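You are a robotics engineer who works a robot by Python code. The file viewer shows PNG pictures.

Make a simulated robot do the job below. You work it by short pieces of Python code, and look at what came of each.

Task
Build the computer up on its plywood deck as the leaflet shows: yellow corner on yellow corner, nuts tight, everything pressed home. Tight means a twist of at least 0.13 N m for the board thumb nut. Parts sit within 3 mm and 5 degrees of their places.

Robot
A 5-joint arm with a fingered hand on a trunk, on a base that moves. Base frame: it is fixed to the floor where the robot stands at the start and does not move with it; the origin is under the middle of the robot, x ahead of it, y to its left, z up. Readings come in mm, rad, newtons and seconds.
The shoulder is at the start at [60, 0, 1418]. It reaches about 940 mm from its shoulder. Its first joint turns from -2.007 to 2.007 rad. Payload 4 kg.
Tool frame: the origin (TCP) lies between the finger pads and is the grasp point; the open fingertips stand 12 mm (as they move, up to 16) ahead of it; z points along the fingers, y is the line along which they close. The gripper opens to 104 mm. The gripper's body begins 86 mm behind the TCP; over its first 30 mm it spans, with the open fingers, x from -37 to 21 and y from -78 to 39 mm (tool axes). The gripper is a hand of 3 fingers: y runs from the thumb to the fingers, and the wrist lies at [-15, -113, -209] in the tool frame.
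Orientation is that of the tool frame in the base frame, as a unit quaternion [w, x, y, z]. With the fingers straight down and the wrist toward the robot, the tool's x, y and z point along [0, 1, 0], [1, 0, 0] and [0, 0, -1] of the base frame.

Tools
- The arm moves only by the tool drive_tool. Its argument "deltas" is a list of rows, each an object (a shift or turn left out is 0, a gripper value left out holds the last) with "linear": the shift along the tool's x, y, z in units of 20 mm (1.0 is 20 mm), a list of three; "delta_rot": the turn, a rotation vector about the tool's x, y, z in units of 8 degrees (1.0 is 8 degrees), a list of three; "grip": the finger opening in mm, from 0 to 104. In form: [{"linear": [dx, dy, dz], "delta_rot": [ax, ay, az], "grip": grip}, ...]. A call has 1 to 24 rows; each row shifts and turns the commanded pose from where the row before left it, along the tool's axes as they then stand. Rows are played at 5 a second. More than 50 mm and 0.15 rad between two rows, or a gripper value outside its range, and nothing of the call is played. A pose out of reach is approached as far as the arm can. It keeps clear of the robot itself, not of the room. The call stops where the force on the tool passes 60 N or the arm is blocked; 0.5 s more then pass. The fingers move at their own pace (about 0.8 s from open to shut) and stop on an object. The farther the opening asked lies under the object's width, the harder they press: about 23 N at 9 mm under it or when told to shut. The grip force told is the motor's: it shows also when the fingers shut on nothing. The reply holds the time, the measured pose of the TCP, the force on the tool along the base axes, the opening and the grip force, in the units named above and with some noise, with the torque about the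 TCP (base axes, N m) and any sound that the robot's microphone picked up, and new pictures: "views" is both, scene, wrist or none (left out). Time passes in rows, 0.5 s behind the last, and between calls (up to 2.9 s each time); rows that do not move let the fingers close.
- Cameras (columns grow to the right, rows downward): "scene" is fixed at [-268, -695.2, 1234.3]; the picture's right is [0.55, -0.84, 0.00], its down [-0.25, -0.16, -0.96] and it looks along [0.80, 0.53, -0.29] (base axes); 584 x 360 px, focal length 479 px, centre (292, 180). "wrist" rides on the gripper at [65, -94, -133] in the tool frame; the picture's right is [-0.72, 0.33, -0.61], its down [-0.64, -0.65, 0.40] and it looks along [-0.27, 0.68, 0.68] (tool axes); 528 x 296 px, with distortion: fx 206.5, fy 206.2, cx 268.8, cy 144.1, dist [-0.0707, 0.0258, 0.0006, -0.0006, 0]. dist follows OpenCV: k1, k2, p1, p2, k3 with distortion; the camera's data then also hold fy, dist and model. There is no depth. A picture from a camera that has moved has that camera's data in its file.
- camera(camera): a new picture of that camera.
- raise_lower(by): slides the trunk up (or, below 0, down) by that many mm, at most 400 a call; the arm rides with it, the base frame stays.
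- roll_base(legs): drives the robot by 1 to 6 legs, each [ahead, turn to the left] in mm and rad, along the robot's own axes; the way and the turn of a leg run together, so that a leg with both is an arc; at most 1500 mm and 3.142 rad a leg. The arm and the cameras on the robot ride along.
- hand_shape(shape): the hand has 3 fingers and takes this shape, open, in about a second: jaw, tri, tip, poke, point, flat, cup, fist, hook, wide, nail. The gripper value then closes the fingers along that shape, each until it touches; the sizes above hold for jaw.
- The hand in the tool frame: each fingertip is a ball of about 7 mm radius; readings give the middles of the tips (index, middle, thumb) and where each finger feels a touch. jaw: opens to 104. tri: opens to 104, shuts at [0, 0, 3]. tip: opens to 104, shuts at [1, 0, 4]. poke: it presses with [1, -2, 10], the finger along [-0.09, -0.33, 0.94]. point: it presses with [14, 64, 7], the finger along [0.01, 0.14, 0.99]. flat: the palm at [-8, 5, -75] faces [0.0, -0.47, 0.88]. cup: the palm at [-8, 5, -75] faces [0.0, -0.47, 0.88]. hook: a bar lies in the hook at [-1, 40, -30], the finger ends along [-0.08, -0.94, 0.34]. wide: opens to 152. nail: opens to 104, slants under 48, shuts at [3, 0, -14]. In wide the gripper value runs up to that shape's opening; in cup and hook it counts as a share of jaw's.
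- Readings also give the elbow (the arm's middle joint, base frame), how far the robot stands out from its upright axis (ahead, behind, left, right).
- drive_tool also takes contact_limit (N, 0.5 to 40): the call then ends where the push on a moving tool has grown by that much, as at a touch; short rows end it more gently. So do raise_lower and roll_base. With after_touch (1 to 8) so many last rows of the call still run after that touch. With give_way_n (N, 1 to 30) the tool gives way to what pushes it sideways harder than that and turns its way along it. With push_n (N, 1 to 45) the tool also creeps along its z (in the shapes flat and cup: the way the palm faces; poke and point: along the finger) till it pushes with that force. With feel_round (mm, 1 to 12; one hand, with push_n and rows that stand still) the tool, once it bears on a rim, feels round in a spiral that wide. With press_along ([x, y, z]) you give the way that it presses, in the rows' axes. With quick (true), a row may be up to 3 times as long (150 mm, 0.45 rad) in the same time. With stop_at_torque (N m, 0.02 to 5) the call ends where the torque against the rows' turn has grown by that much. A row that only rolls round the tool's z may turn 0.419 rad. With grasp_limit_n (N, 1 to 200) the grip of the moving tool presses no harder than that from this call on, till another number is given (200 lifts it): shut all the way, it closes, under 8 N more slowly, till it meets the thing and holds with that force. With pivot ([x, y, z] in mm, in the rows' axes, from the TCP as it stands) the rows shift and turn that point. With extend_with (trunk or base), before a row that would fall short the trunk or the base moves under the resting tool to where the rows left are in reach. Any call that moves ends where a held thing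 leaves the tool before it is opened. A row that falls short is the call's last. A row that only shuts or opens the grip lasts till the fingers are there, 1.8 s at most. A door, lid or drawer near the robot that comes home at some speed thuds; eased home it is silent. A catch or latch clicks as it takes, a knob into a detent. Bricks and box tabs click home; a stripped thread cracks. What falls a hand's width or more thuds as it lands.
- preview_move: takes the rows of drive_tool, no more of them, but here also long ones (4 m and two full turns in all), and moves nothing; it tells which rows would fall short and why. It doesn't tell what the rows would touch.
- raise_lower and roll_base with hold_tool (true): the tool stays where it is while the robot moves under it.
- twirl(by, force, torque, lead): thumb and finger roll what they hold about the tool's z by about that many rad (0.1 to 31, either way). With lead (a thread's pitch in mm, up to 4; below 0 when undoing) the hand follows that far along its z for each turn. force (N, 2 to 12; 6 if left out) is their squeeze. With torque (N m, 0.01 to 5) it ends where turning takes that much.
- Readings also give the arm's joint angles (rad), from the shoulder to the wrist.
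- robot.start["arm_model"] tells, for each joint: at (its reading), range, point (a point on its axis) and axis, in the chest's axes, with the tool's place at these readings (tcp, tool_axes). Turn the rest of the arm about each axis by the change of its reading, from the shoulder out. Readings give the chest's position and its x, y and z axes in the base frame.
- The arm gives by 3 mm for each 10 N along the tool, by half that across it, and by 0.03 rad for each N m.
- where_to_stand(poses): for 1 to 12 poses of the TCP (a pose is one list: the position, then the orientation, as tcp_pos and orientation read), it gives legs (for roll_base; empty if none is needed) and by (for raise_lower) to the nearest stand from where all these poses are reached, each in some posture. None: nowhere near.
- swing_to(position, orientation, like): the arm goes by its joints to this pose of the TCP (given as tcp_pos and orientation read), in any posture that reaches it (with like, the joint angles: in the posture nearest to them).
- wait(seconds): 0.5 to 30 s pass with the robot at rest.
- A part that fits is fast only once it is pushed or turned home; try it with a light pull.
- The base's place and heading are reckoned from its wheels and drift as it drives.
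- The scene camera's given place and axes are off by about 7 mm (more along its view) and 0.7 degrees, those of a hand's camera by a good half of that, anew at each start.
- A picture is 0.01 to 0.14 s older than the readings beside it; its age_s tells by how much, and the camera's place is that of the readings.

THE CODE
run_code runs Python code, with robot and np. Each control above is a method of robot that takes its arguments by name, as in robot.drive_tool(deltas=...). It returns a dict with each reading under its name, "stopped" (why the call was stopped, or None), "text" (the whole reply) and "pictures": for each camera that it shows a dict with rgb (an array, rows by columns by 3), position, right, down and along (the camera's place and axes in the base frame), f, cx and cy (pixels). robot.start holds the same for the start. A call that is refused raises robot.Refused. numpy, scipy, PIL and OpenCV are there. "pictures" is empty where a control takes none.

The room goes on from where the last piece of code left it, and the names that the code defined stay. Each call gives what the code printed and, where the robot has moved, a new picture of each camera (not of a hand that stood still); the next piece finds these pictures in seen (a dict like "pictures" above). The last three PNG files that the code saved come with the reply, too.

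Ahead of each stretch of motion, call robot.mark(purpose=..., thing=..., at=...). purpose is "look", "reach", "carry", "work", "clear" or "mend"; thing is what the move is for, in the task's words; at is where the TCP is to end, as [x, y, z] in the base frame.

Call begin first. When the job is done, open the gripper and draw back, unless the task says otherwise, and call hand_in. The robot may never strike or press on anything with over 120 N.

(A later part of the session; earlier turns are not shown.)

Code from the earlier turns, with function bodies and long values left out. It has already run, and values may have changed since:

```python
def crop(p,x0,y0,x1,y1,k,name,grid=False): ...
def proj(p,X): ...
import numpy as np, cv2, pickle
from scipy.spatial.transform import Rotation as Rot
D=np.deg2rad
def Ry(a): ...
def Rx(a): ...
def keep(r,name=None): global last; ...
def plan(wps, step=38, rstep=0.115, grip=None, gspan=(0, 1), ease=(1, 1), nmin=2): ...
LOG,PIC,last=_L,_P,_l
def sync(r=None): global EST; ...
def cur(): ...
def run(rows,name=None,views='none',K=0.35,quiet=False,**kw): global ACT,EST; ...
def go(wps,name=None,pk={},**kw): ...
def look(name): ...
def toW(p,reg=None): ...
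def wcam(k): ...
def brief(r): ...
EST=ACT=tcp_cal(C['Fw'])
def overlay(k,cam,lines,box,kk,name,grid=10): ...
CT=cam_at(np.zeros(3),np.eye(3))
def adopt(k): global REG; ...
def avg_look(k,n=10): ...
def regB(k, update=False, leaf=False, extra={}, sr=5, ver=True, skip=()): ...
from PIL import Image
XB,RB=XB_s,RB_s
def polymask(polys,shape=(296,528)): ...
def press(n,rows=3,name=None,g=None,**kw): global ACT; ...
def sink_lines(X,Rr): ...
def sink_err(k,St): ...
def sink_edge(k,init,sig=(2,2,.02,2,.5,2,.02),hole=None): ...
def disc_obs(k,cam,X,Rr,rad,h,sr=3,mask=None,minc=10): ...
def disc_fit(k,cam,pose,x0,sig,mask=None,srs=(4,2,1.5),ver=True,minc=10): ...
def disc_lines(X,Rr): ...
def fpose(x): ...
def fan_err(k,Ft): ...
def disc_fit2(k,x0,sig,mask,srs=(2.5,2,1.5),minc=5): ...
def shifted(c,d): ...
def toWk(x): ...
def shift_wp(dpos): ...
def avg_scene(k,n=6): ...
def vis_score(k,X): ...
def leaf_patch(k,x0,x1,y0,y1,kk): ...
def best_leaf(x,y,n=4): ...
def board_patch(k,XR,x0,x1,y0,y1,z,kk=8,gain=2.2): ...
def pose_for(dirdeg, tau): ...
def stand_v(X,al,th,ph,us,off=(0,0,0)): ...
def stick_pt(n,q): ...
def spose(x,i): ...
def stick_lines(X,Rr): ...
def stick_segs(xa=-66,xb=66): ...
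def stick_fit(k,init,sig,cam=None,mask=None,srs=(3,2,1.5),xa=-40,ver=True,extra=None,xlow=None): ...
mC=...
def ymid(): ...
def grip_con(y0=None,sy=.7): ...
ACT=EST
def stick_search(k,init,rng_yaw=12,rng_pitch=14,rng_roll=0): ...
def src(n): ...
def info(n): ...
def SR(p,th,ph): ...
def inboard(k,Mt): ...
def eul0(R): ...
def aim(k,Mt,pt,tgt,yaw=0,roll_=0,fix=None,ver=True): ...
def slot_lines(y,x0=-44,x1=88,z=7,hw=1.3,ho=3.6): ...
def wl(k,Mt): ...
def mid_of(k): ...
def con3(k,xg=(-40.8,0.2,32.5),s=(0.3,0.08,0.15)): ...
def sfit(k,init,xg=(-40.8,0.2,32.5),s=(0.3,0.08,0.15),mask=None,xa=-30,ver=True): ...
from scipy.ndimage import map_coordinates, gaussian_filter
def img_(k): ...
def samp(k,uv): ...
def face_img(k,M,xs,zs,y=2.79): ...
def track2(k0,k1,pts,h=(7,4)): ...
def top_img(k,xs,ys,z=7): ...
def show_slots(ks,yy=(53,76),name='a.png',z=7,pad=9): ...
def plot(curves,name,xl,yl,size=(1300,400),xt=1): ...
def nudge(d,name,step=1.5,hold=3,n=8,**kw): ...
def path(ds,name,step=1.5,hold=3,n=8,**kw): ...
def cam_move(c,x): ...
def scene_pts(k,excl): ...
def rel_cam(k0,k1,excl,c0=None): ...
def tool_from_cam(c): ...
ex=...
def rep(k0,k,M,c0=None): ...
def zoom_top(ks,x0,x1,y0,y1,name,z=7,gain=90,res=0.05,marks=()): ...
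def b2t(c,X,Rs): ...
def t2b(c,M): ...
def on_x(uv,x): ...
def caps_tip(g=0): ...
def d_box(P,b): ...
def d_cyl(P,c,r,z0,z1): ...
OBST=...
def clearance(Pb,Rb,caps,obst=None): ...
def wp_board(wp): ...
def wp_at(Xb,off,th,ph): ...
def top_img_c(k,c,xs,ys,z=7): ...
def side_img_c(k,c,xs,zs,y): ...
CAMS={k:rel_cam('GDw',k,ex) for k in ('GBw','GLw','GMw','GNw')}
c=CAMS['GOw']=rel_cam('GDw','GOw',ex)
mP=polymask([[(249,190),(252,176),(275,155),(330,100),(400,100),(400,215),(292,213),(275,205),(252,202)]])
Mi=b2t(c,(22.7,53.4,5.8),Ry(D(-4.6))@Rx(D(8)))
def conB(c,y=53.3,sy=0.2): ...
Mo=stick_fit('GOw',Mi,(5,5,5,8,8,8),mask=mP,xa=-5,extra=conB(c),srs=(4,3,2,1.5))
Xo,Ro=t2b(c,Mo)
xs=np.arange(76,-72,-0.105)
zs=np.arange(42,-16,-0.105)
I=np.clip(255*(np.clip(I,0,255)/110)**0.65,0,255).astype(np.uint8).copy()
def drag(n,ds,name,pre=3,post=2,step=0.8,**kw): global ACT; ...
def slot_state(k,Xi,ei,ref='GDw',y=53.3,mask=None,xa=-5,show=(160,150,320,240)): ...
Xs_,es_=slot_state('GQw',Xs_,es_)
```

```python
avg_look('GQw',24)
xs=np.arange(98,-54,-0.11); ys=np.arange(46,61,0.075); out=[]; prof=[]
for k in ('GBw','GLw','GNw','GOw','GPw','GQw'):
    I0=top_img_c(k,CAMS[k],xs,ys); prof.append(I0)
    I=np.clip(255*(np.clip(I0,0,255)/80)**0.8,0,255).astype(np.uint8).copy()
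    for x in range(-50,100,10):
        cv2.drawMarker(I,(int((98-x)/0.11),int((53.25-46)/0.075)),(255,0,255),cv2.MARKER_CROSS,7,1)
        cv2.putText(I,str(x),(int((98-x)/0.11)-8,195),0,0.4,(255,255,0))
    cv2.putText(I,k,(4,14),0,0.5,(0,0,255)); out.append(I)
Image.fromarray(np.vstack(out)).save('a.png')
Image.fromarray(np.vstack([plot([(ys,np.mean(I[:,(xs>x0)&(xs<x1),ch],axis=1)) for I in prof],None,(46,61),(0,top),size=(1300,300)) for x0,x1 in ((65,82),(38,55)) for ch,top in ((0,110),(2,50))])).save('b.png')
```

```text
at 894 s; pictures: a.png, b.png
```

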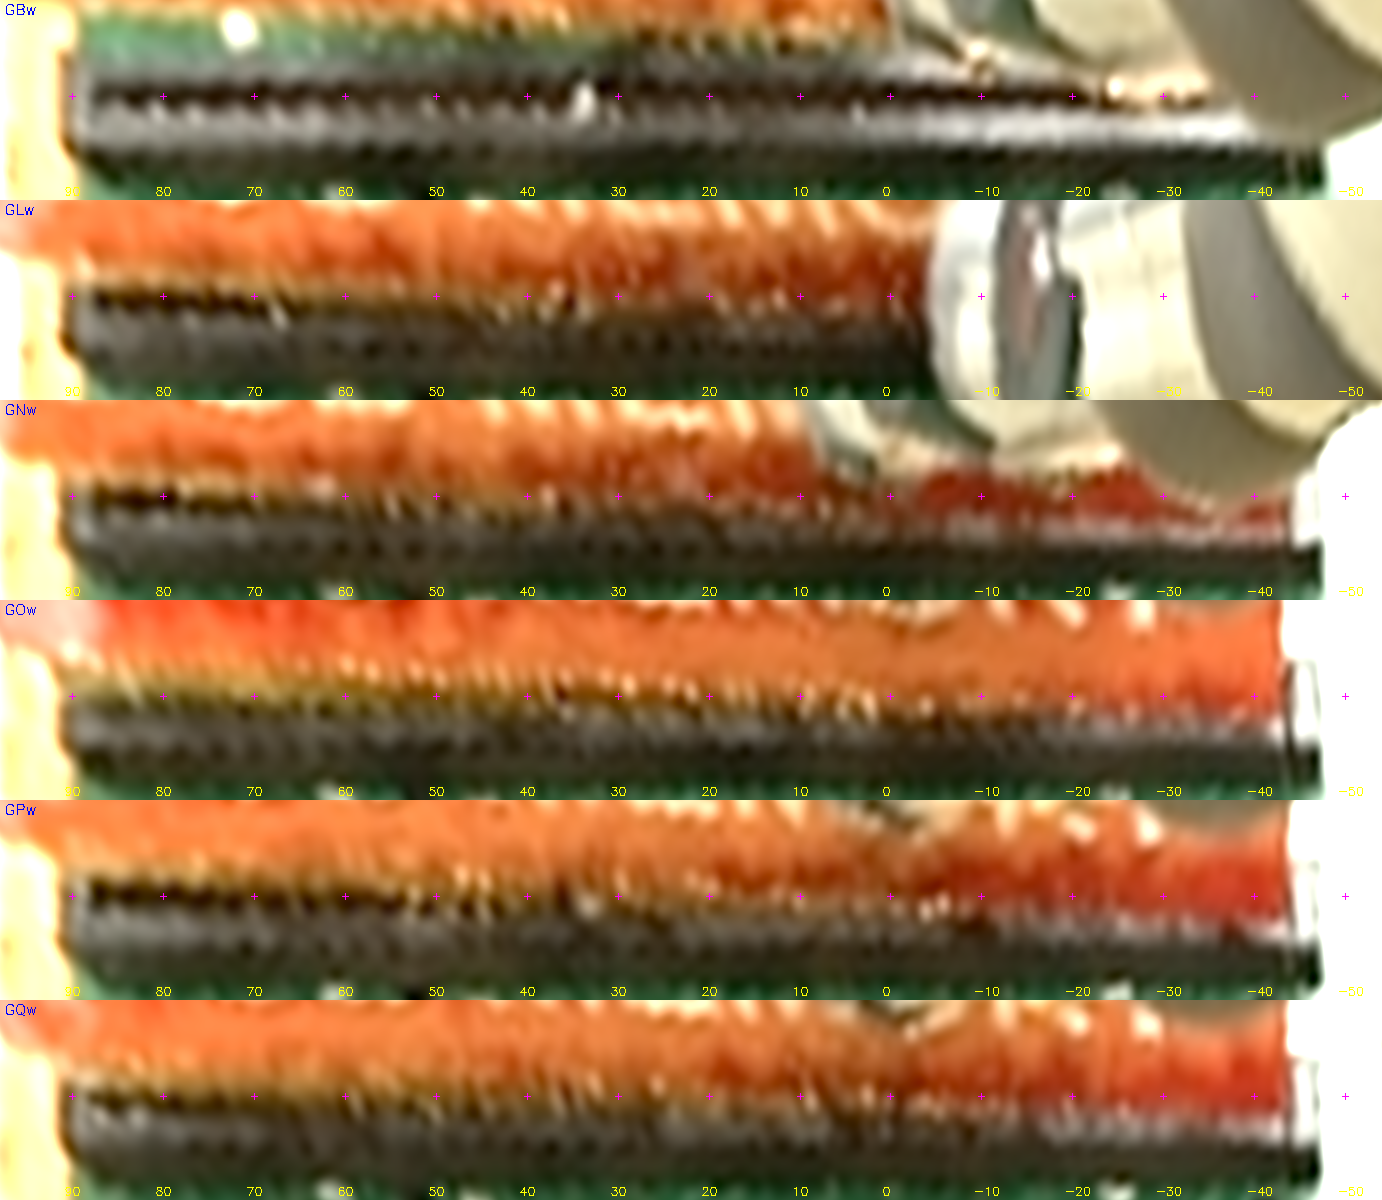

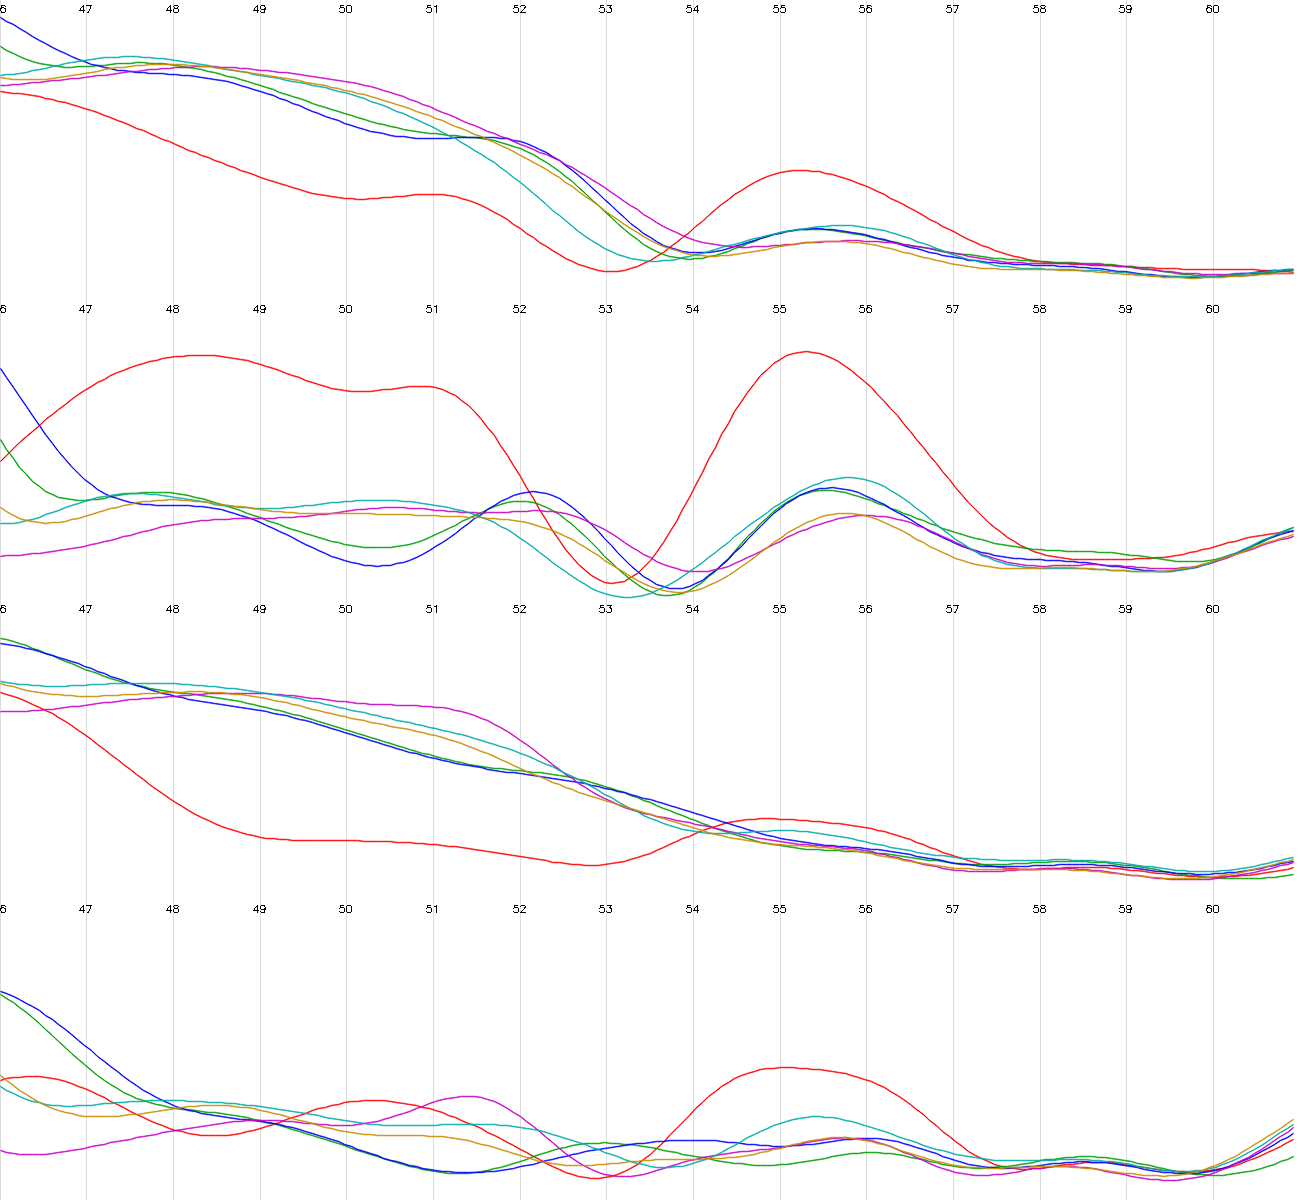

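```python
def caps_closed():
    return [((2.0,3,3.8),(5,10,-7),7.5),((5,10,-7),(6,23.5,-29),8.5),((6,23.5,-29),(8,37,-68),9.5),
      ((-10,37,-68),(-10,20,-28),9.5),((-10,20,-28),(-10,0,-42),8.5),
      ((-1,-5.5,3),(0,-11,-7),7.5),((0,-11,-7),(0,-21,-35),10),((0,-21,-40),(-2,-24,-80),18),
      ((-18,28,-72),(12,28,-72),13),((-22,20,-95),(-22,-60,-110),16),((6,20,-95),(6,-60,-110),16),
      ((-8,-50,-120),(-15,-113,-209),42),((65,-94,-133),(65,-94,-140),22)]
def d_leaf(P):
    Pw=XB+P@RB.T; n=np.array([-np.sin(D(60)),0,np.cos(D(60))])
    d=(Pw-np.array([572,0,859.3]))@n; o=np.maximum(Pw[:,1]-312,0)
    return np.hypot(np.maximum(d,0),o)+np.where(o>0,0,np.minimum(d,0))
OBST['leaf']=d_leaf
res_=[]
for th in (10,20,30,40,50,60):
    row=[]
    for ph in (-50,-35,-20,-5,10,25,40,55):
        wp=wp_at((40,53.3,44),(0.5,-1,9),th,ph); Pb,Rb=wp_board(wp)
        cl=clearance(Pb,Rb,caps_closed()); m=min(v[0] for v in cl.values())
        row.append('%5.1f/%2.0f'%(m,np.rad2deg(np.arccos(-Rb[2,2]))))
    print(th,' '.join(row))
```

```text
10  16.3/59  18.6/51  20.1/46  20.2/43  13.8/44   9.7/47   4.0/54   0.4/61
20  22.2/50  21.9/43  20.6/36  16.3/33   8.8/34   4.5/38   1.0/45  -2.7/53
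30  21.7/43  21.3/34  19.9/27  12.5/23   4.4/24  -1.0/29  -1.9/37  -5.0/46
40  21.1/36  20.7/27  16.6/19   9.5/13   0.7/15  -6.0/21  -8.3/30 -10.0/39
50  20.3/31  20.0/22  12.1/13   6.5/ 4  -2.5/ 7 -10.0/16 -12.8/25 -13.8/34
60  19.5/28  17.8/20   8.8/13   1.7/ 8  -4.3/ 9 -12.7/15 -15.7/23 -16.2/30
at 894 s; pictures: none, as the robot has not moved
```

```python
def pose_board(p,Rn):
    Pw=toW(p); ex_=np.array([toW(p+e)-Pw for e in np.eye(3)]).T
    return RB.T@(Pw-XB),RB.T@ex_@Rn
def check(poses,caps,obst=None,ver=False):
    m={}
    for i,(p,Rn) in enumerate(poses):
        Pb,Rb=pose_board(p,Rn); cl=clearance(Pb,Rb,caps,obst)
        if ver: print(i,Pb.round(0),cl)
        for k_,v in cl.items():
            if k_ not in m or v[0]<m[k_][0]: m[k_]=(v[0],v[1],i)
    print('clearance',m); return m
print('est tcp in board',pose_board(*cur()[:2])[0])
OFFP=(0.5,-1,9)
wps=[shift_wp((-1.5,0,12)),wp_at((10,56,58),OFFP,36,22),wp_at((28,52,53),OFFP,35,-5)]
rows,poses=plan(wps,step=12,rstep=0.13)
check(poses,caps_closed()); print(len(rows))
run(rows,'GR'); avg_look('GRw',8)
regB('GRw',update=False,leaf=True)
crop(PIC['GRw'],0,0,528,296,2.5,'a.png')
```

```text
est tcp in board [-10.039  53.057  48.21 ]
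clearance {'sink': (7.8, 1, 0), 'fan': (9.7, 3, 9), 'port': (32.2, 6, 0), 'leaf': (121.7, 0, 11)}
12
t 896.6 az,th,ph [-48.9  35.6  -4.8] F [-0.2  0.2  0.9] M [-0.004  0.009 -0.04 ] gap 0.0 gf 19.9 
   | stops so far: 3
   rows 12 est [473.7 207.9 955.1] meas-cmd [ 1.3  2.2 -4. ] [0.46 0.09 0.09] tips [[1.5, 0.1, 3.3], [-9.4, -3.6, -47.1], [-6.2, -4.8, 3.0]]
regB 9 of 10 reg GRw leaf 54 drift [-0. -0.] -0.01 extra [-2.53  0.89  0.63] [3.  3.8 0.7] rms 0.12    tcp [475.2 207.5 955.1] shoulder [   6.8  728.  1358.2] H -89.78
at 897 s; pictures: scene, wrist, a.png
```

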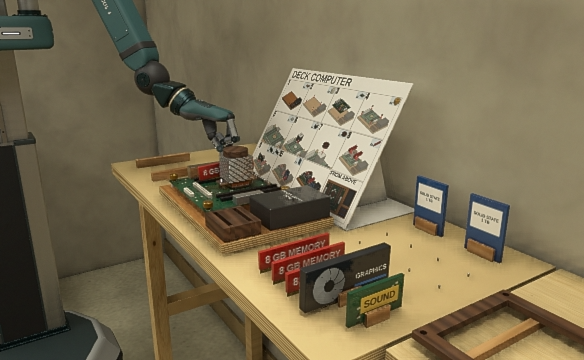

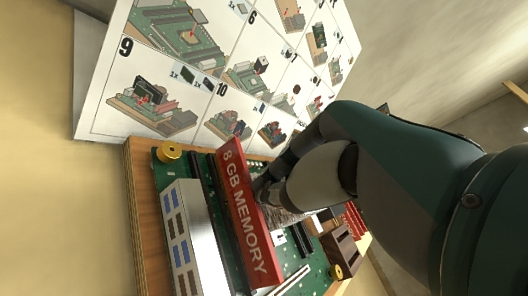

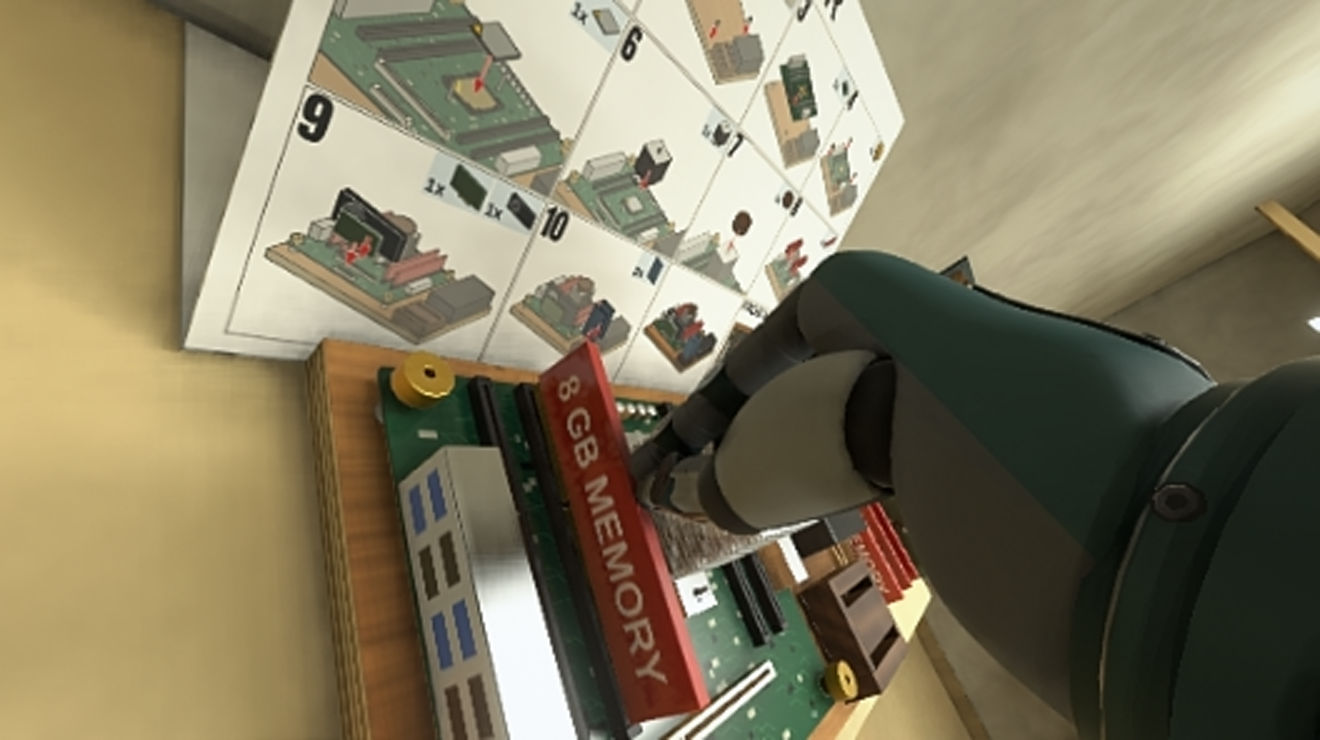

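```python
avg_look('GRw',20)
regB('GRw',update=True,leaf=True); adopt('GRw'); ACT=EST
c=CAMS['GRw']=wcam('GRw')
print('cam',RB.T@(c['position']-XB))
mP2=polymask([[(250,186),(254,176),(275,155),(330,100),(400,100),(400,215),(292,213),(275,205),(254,204)]])
Mi=b2t(c,(22.3,53.6,6.2),Ry(D(-4.3))@Rx(D(3)))
Mo=stick_fit('GRw',Mi,(5,5,5,8,8,8),mask=mP2,xa=-64,extra=conB(c,53.3,0.3),srs=(5,3,2,1.5))
Xo,Ro=t2b(c,Mo); print(Xo,eul0(Ro),Xo+Ro@[-66,0,0],Xo+Ro@[12,0,0])
overlay('GRw',CT,stick_lines(*Mo),(170,125,310,296),5,'a.png',grid=0)
xs=np.arange(98,-56,-0.11); zs=np.arange(52,-6,-0.11)
I=np.clip(255*(np.clip(side_img_c('GRw',c,xs,zs,54.2),0,255)/110)**0.65,0,255).astype(np.uint8).copy()
for x in range(-50,100,10):
    for z in (0,7): cv2.drawMarker(I,(int((98-x)/0.11),int((52-z)/0.11)),(255,0,255),cv2.MARKER_CROSS,5,1)
    cv2.putText(I,str(x),(int((98-x)/0.11)-8,520),0,0.4,(255,255,0))
Image.fromarray(I).save('b.png')
```

```text
regB 9 of 10 reg GRw leaf 54 drift [-0. -0.] -0.0 extra [-2.56  0.89  0.63] [3.  4.2 0.7] rms 0.12    tcp [475.  207.5 955.1] shoulder [   9.2  728.6 1358.2] H -89.89
tcp [475.3 208.8 951.7] dz -3.4
cam [-14.485 200.7   154.026]
GRw stick [ 1.21  1.65  0.06 -3.31  0.96  0.06] [(0, 76, -0.14, 0.13), (1, 78, 0.1, 0.11), (2, 93, 0.03, 0.08), (3, 14, 0.02, 0.16), (4, 2, -0.21, 0.01)]
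[23.018 53.492  5.66 ] [-0.316 -3.341  0.088] [-42.87   53.392   1.813] [34.997 53.511  6.359]
at 900 s; pictures: a.png, b.png
```

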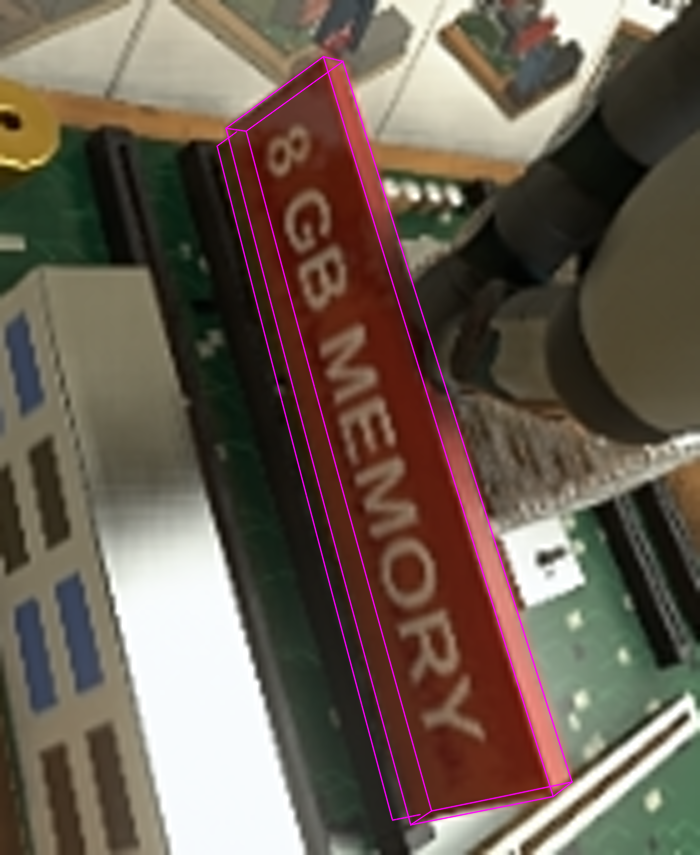

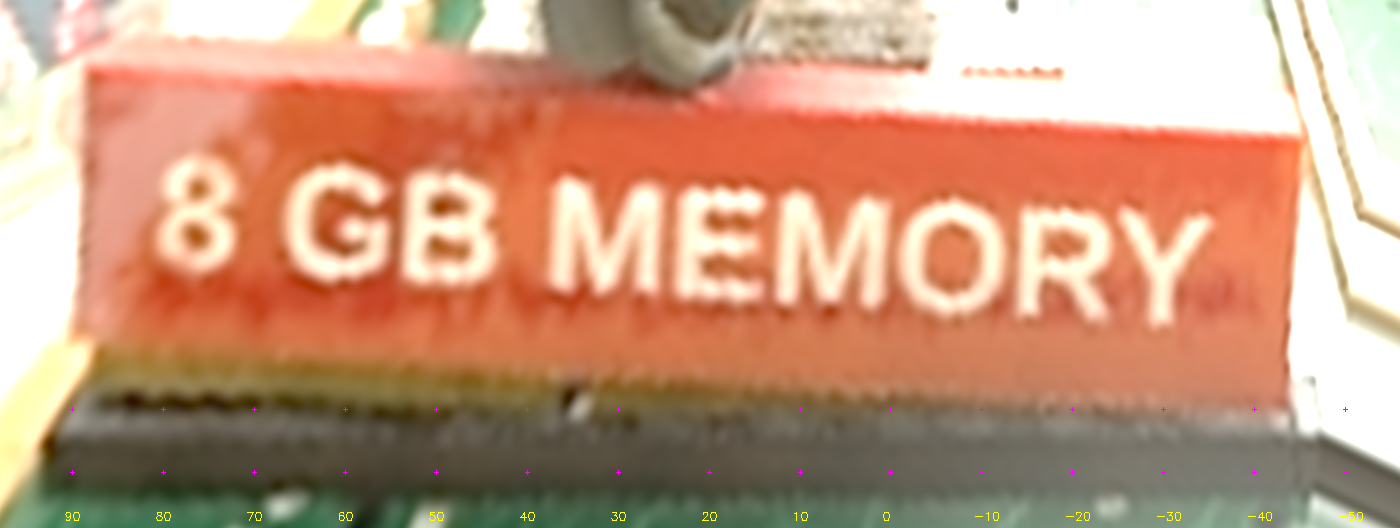

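```python
def tips_board(k,c=None):
    P,R=tool_from_cam(wcam(k) if c is None else c); t=np.array(PIC[k]['tips'])
    return (P+t@R.T-XB)@RB
T_=tips_board('GRw'); print(T_.round(1))
d=np.array([28,53.6,0])-(T_[0]+T_[2])/2; d[2]=-(T_[[0,2],2].min()-(43.3+7+4)); print(d)
go([shift_wp(d)],None,pk=dict(step=4),grasp_limit_n=12)
press(10,rows=8,name='GS')
print([l for l in last['text'].split('\n') if 'heard' in l or 'mean' in l])
avg_look('GSw',8); regB('GSw',update=False,leaf=True)
def side_state(k,Xi,ei,y=53.3,mask=None,xa=-64,c=None,sy=0.3,ys=0.9):
    c=CAMS[k]=wcam(k) if c is None else c
    Mi=b2t(c,Xi,Rot.from_euler('xyz',ei,degrees=True).as_matrix())
    Mo=stick_fit(k,Mi,(5,5,5,8,8,8),mask=mP2 if mask is None else mask,xa=xa,extra=conB(c,y,sy),srs=(5,3,2,1.5))
    Xo,Ro=t2b(c,Mo); print('stick',Xo.round(2),eul0(Ro).round(1),'front',(Xo+Ro@[-66,0,0]).round(2),'rear',(Xo+Ro@[66,0,0]).round(2),'tips',tips_board(k,c)[[0,2]].round(1).tolist())
    overlay(k,CT,stick_lines(*Mo),(130,100,350,296),5,'a.png',grid=0)
    xs=np.arange(98,-56,-0.11); zs=np.arange(56,-6,-0.11)
    I=np.clip(255*(np.clip(side_img_c(k,c,xs,zs,y+ys),0,255)/110)**0.65,0,255).astype(np.uint8).copy()
    for x in range(-50,100,10):
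        for z in (0,7): cv2.drawMarker(I,(int((98-x)/0.11),int((56-z)/0.11)),(255,0,255),cv2.MARKER_CROSS,5,1)
        cv2.putText(I,str(x),(int((98-x)/0.11)-8,556),0,0.4,(255,255,0))
    Image.fromarray(I).save('b.png')
    return Xo,eul0(Ro)
Xs_,es_=side_state('GSw',(22.8,53.4,3.5),(0,-1.5,0))
```

```text
[[ 30.5  55.3  53.9]
 [ 11.8  62.9 101.5]
 [ 21.6  53.1  53.2]]
[ 1.952 -0.566  1.052]
t 903.1 az,th,ph [-48.9  35.6  -4.7] F [-1.  -0.2  0.1] M [-0.025  0.033  0.03 ] gap 0.0 gf 12.3 
   | stops so far: 3
   rows 2 est [478.  208.8 954.7] meas-cmd [ 2.3  1.7 -4.2] [0.39 0.11 0.15] tips [[1.9, 0.7, 3.0], [-9.4, -3.6, -47.1], [-6.2, -4.8, 3.0]]
t 905.3 az,th,ph [-48.9  35.1  -4.8] F [-3.3  0.4  7.6] M [-0.009  0.072 -0.01 ] gap 0.0 gf 12.2 
   | mean force: [-1.43, 0.61, 7.97]
   | touch: [-, -, [-2.8, -2.6, 8.0]]
   | stops so far: 3
   tcp [478.  209.5 949.5] [[1.9, 0.7, 3.0], [-8.4, -3.1, -47.6], [-7.0, -1.8, 2.3]]
['mean force: [-1.43, 0.61, 7.97]']
regB 9 of 9 reg GSw leaf 51 drift [-0. -0.] 0.0 extra [-1.3   0.69  0.51] [1.7 1.  1.3] rms 0.12    tcp [477.4 207.4 949.5] shoulder [   8.6  729.7 1357.1] H -89.88
GSw stick [ -5.35   5.67   2.4  -11.73  -2.13   0.26] [(1, 4, 0.18, 0.41), (2, 95, 0.0, 0.07), (3, 4, 0.05, 0.28), (4, 1, -0.13, 0.0)]
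stick [18.47 53.02  8.  ] [-11.8  -3.6   0.5] front [-47.39  52.47   3.87] rear [84.34 53.56 12.13] tips [[33.2, 54.3, 50.3], [25.1, 49.7, 50.9]]
at 906 s; pictures: scene, wrist, a.png, b.png
```

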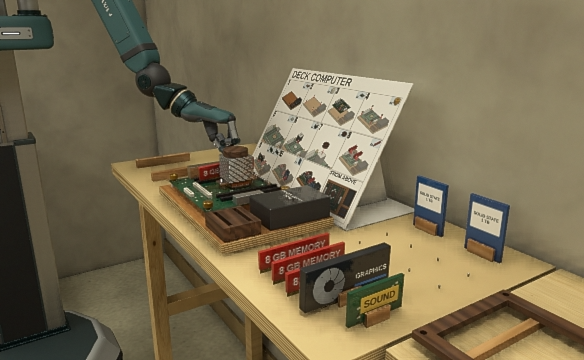

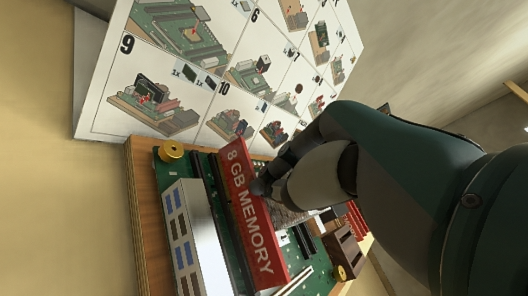

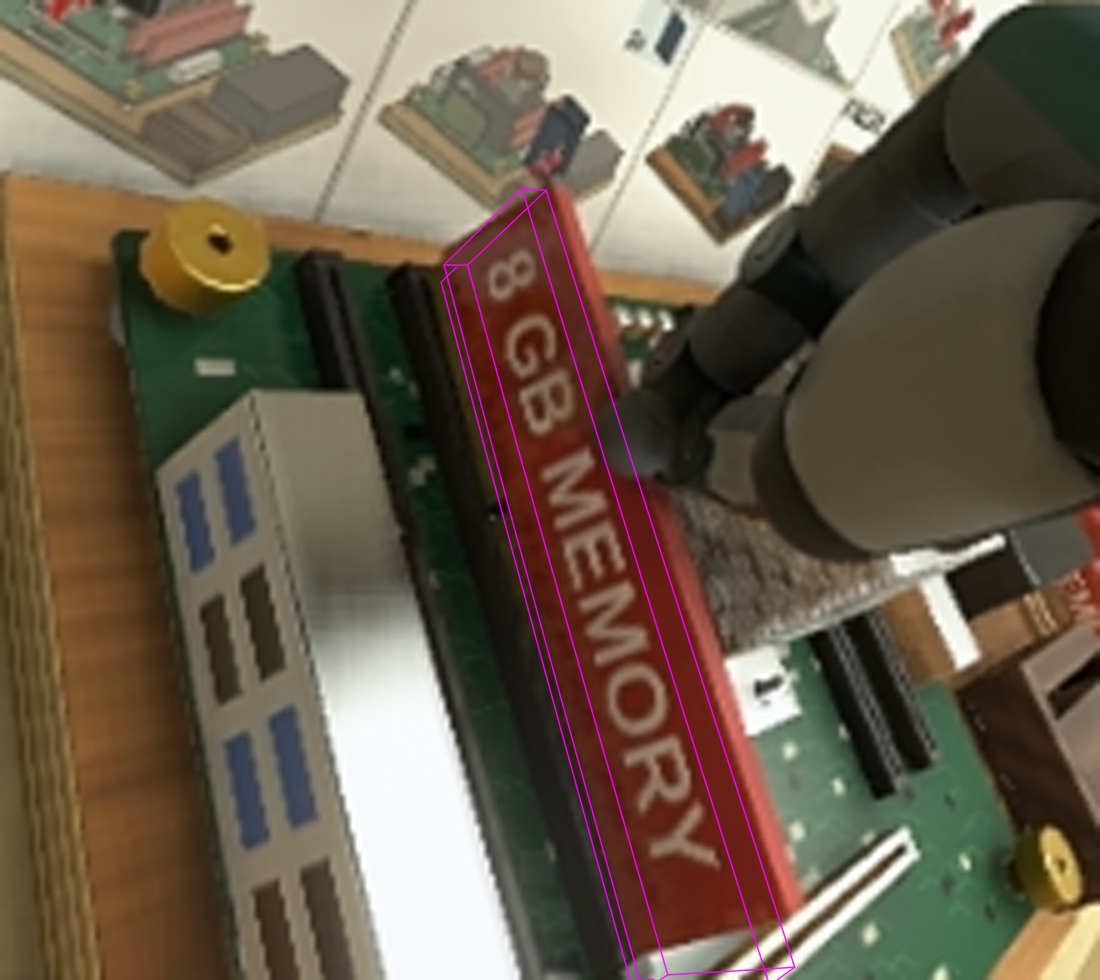

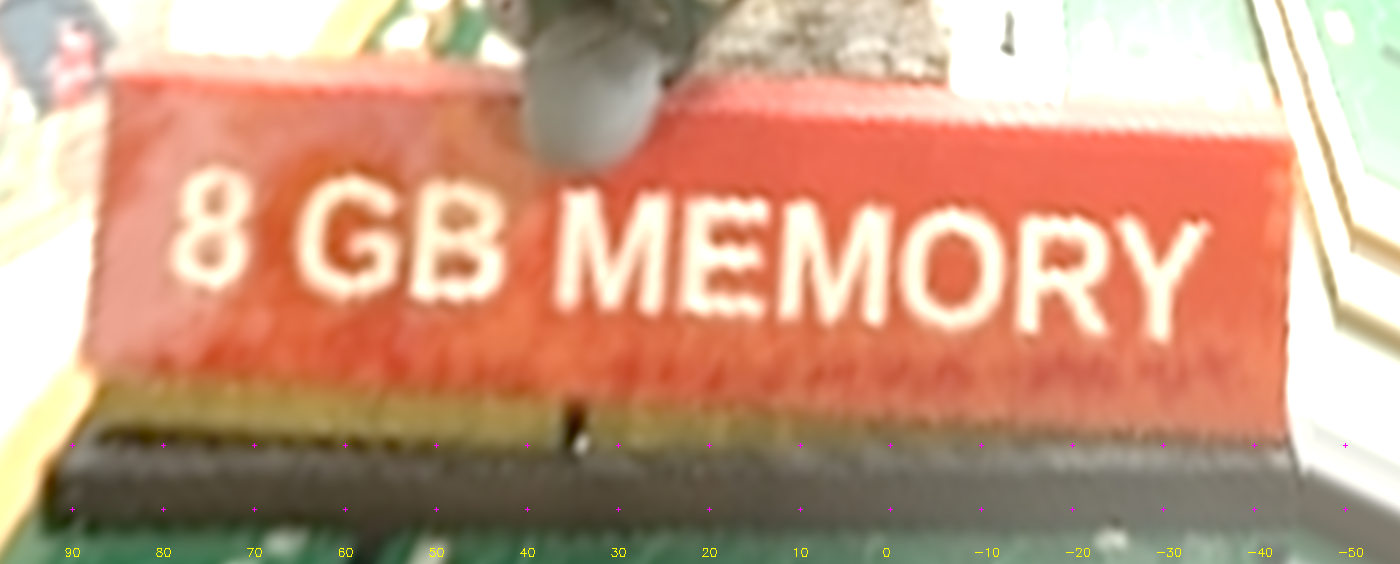

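```python
drag(7,[(0,5.5,0)],'GT',pre=0,post=3,step=1.1)
regB('GTw',update=False,leaf=True)
def side_search(k,c,X0,y=53.3,rolls=np.arange(-12,13,1.5),pits=np.arange(-5,1.1,0.7),zs=np.arange(0.5,7.1,0.8)):
    im=img_(k); red=np.clip((im[...,0]-1.3*im[...,1])/(im[...,0]+20),0,0.5)*im[...,0]
    xs=np.r_[np.linspace(-60,-10,10),np.linspace(25,62,10)]; best=(-1e9,)
    def val(P,Xb,Rb):
        uv=proj(c,XB+(Xb+P@Rb.T)@RB.T); return map_coordinates(im[...,0]-im[...,1],[uv[:,1],uv[:,0]],order=1,mode='nearest').mean()
    mk_=lambda y_,z_:np.c_[xs,np.full_like(xs,y_),np.full_like(xs,z_)]
    for r_ in rolls:
        for p_ in pits:
            for z in zs:
                Rb=Rot.from_euler('xyz',[r_,p_,0],degrees=True).as_matrix(); Xb=np.array([X0,y+np.sin(D(r_))*3,z])
                s=2*val(mk_(0,37.2),Xb,Rb)-val(mk_(-5.5,37.2),Xb,Rb)-val(mk_(2.8,33),Xb,Rb)+val(mk_(2.8,9),Xb,Rb)-val(mk_(2.8,4),Xb,Rb)
                if s>best[0]: best=(s,Xb,(r_,p_,0))
    print('search',best); return best[1],best[2]
Xi,ei=side_search('GTw',wcam('GTw'),22.8)
Xs_,es_=side_state('GTw',Xi,ei)
```

```text
t 907.5 az,th,ph [-48.6  35.1  -4.5] F [ 1.4 -0.   6.8] M [-0.035  0.007  0.02 ] gap 0.0 gf 11.7 
   | mean force: [0.42, 0.03, 7.5]
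   | stops so far: 3
   tips [[1.6, 0.2, 2.2], [-8.4, -3.1, -47.6], [-7.3, 2.2, 0.8]]
regB 7 of 9 reg GTw leaf 49 drift [-0.3 -0.1] 0.02 extra [ 0.37 -0.27 -0.21] [-0.4 -1.9  1.1] rms 0.13    tcp [478.6 212.7 947.1] shoulder [   9.2  729.6 1357.1] H -89.87
search (np.float64(135.97591873529808), array([22.8  , 53.143,  6.9  ]), (np.float64(-3.0), np.float64(-2.8999999999999995), 0))
GTw stick [ 0.3  -1.56 -1.1   3.56  0.1  -0.07] [(0, 73, -0.15, 0.08), (1, 79, 0.08, 0.13), (2, 93, 0.04, 0.08), (3, 14, 0.04, 0.16), (4, 2, -0.3, 0.03)]
stick [23.1  53.43  5.78] [ 0.6 -2.8 -0.1] front [-42.82  53.51   2.56] rear [89.02 53.34  9.01] tips [[33.6, 59.4, 51.1], [28.5, 52.1, 53.7]]
at 908 s; pictures: scene, wrist, a.png, b.png
```

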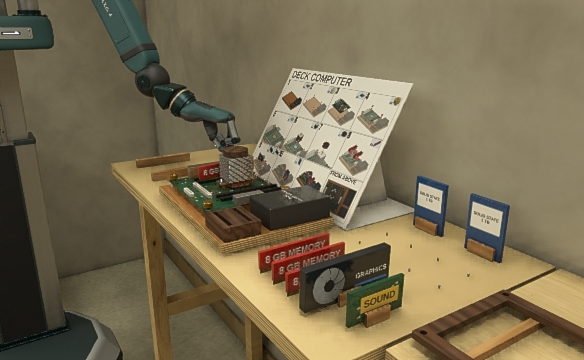

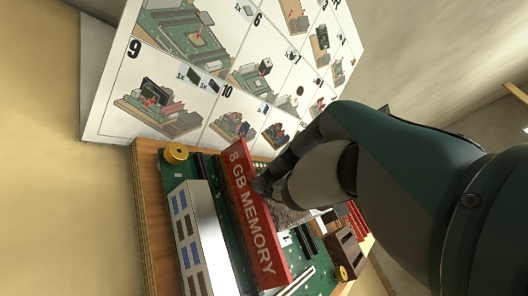

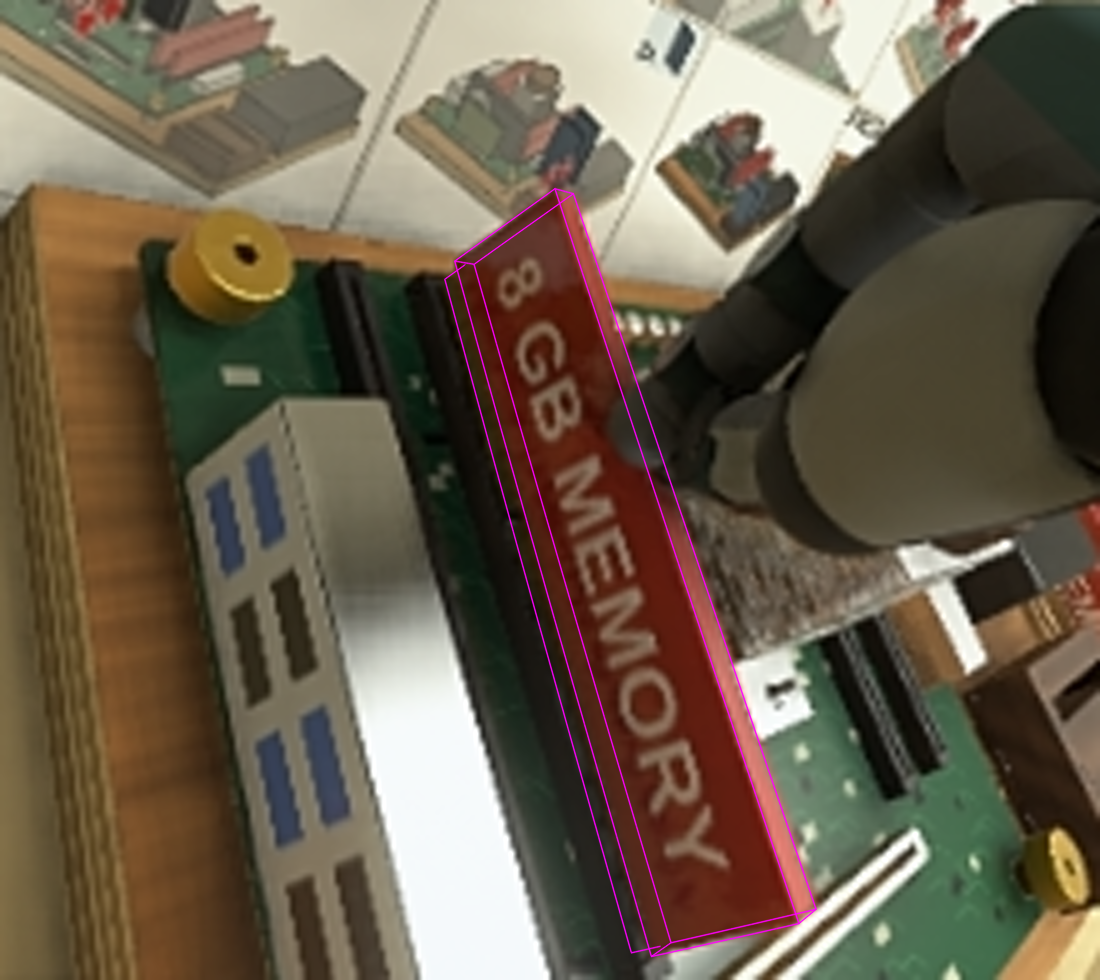

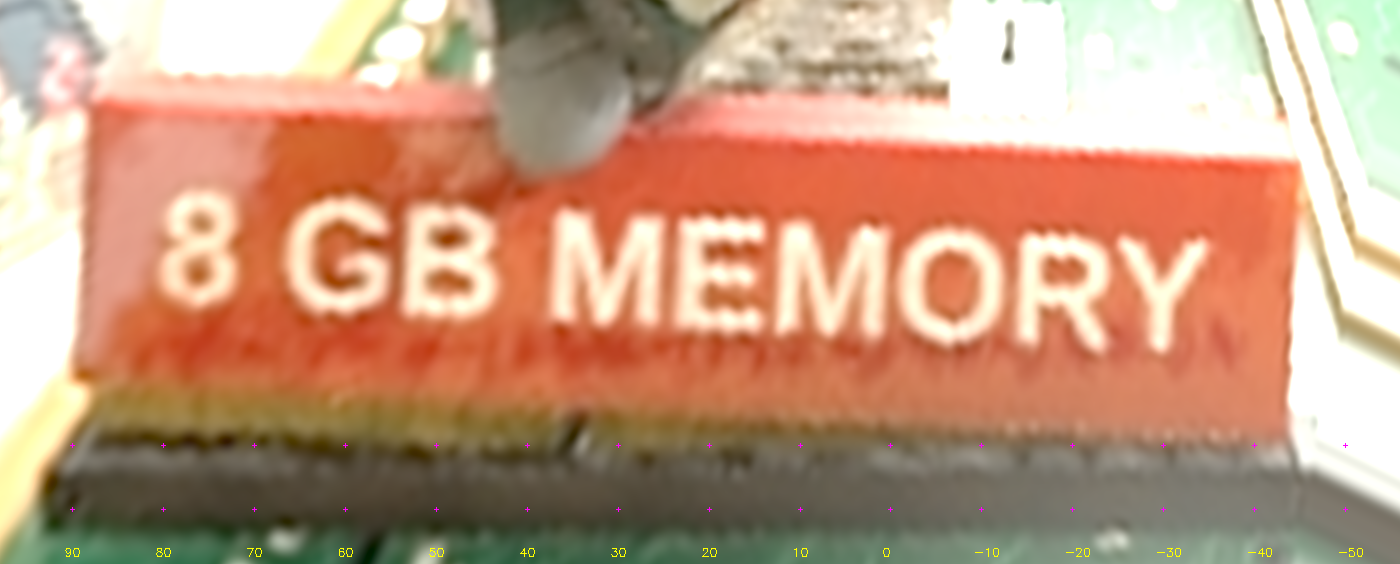

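```python
go([shift_wp((0,-1,12))],None,pk=dict(step=6))
keep(robot.hand_shape(shape='poke')); sync(); ACT=EST
look('GU'); avg_look('GUw',8)
print(last['fingertips'],last['finger_gap'])
regB('GUw',update=True,leaf=True); adopt('GUw'); ACT=EST
Xi,ei=side_search('GUw',wcam('GUw'),22.8)
Xs_,es_=side_state('GUw',Xi,ei)
```

```text
t 908.5 az,th,ph [-48.7  35.   -4.5] F [-0.3 -0.  -0.3] M [0.   0.   0.02] gap 0.0 gf 12.4 
   | stops so far: 3
   rows 4 est [478.9 213.  957.9] meas-cmd [-0.1 -0.6 -3.4] [-0.09 -0.03  0.03] tips [[1.9, -0.8, 3.5], [-8.4, -3.1, -47.6], [-7.7, 0.3, 1.2]]
[[2.1, 5.3, 4.4], [-9.1, -4.1, -42.0], [11.6, -0.3, -37.2]] 0.0
regB few 2
Traceback (most recent call last):
  File "code345", line 5, in <module>
    regB('GUw',update=True,leaf=True); adopt('GUw'); ACT=EST
    ~~~~^^^^^^^^^^^^^^^^^^^^^^^^^^^^^
  File "code143", line 23, in regB
    if ver: print('regB',len(good),'of',len(obs),buf.getvalue().split('[[')[0].strip(),buf.getvalue().split('\n')[1])
                             ^^^^
UnboundLocalError: cannot access local variable 'good' where it is not associated with a value
at 910 s; pictures: scene, wrist
```

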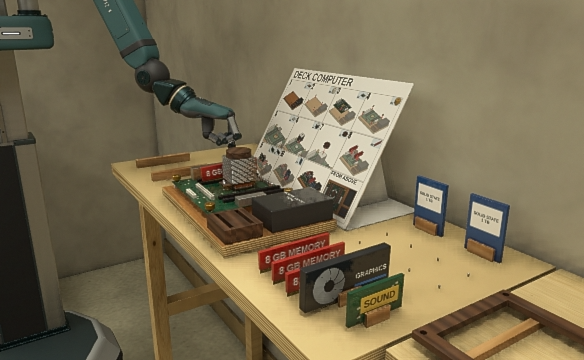

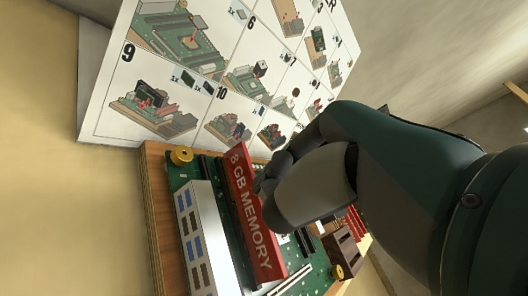

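```python
print(last['text'])
avg_scene('GUs',6)
a=img_('GTs')[120:270,140:360]; b=img_('GUs')[120:270,140:360]
Image.fromarray(np.vstack([cv2.resize(np.clip(x*1.2,0,255).astype(np.uint8),None,fx=5,fy=5,interpolation=cv2.INTER_CUBIC) for x in (a,b)])).save('a.png')
crop(PIC['GUw'],100,80,400,296,4,'b.png')
```

```text
time_s: 910.2
tcp_pos: [537.8, 15.4, 955.2]
orientation: [0.155, 0.971, 0.184, -0.003]
force: [0.4, -0.4, 0.3]
moment: [-0.02, 0.01, 0.02]
finger_gap: 0.0
grip_force: 0.0
shape: poke
fingertips: [[2.1, 5.3, 4.4], [-9.1, -4.1, -42.0], [11.6, -0.3, -37.2]]
joint angles: [-0.719, 1.267, 0.0, 1.414, 0.0, -0.492, -0.079]
elbow: [414.4, 354.0, 1426.2]
trunk travel left (down, up): [-871.0, 119.0]
robot x, y, heading: [327.9, 727.5, -1.971]
stands out: [615.0, 286.0, 496.0, 326.0]
chest position: [331.1, 727.3, 1358.3]
chest axes: [[-0.3897, -0.9209, 0.0002], [0.9209, -0.3897, 0.0], [0.0001, 0.0002, 1.0]]
stops so far: 3
at 910 s; pictures: a.png, b.png
```

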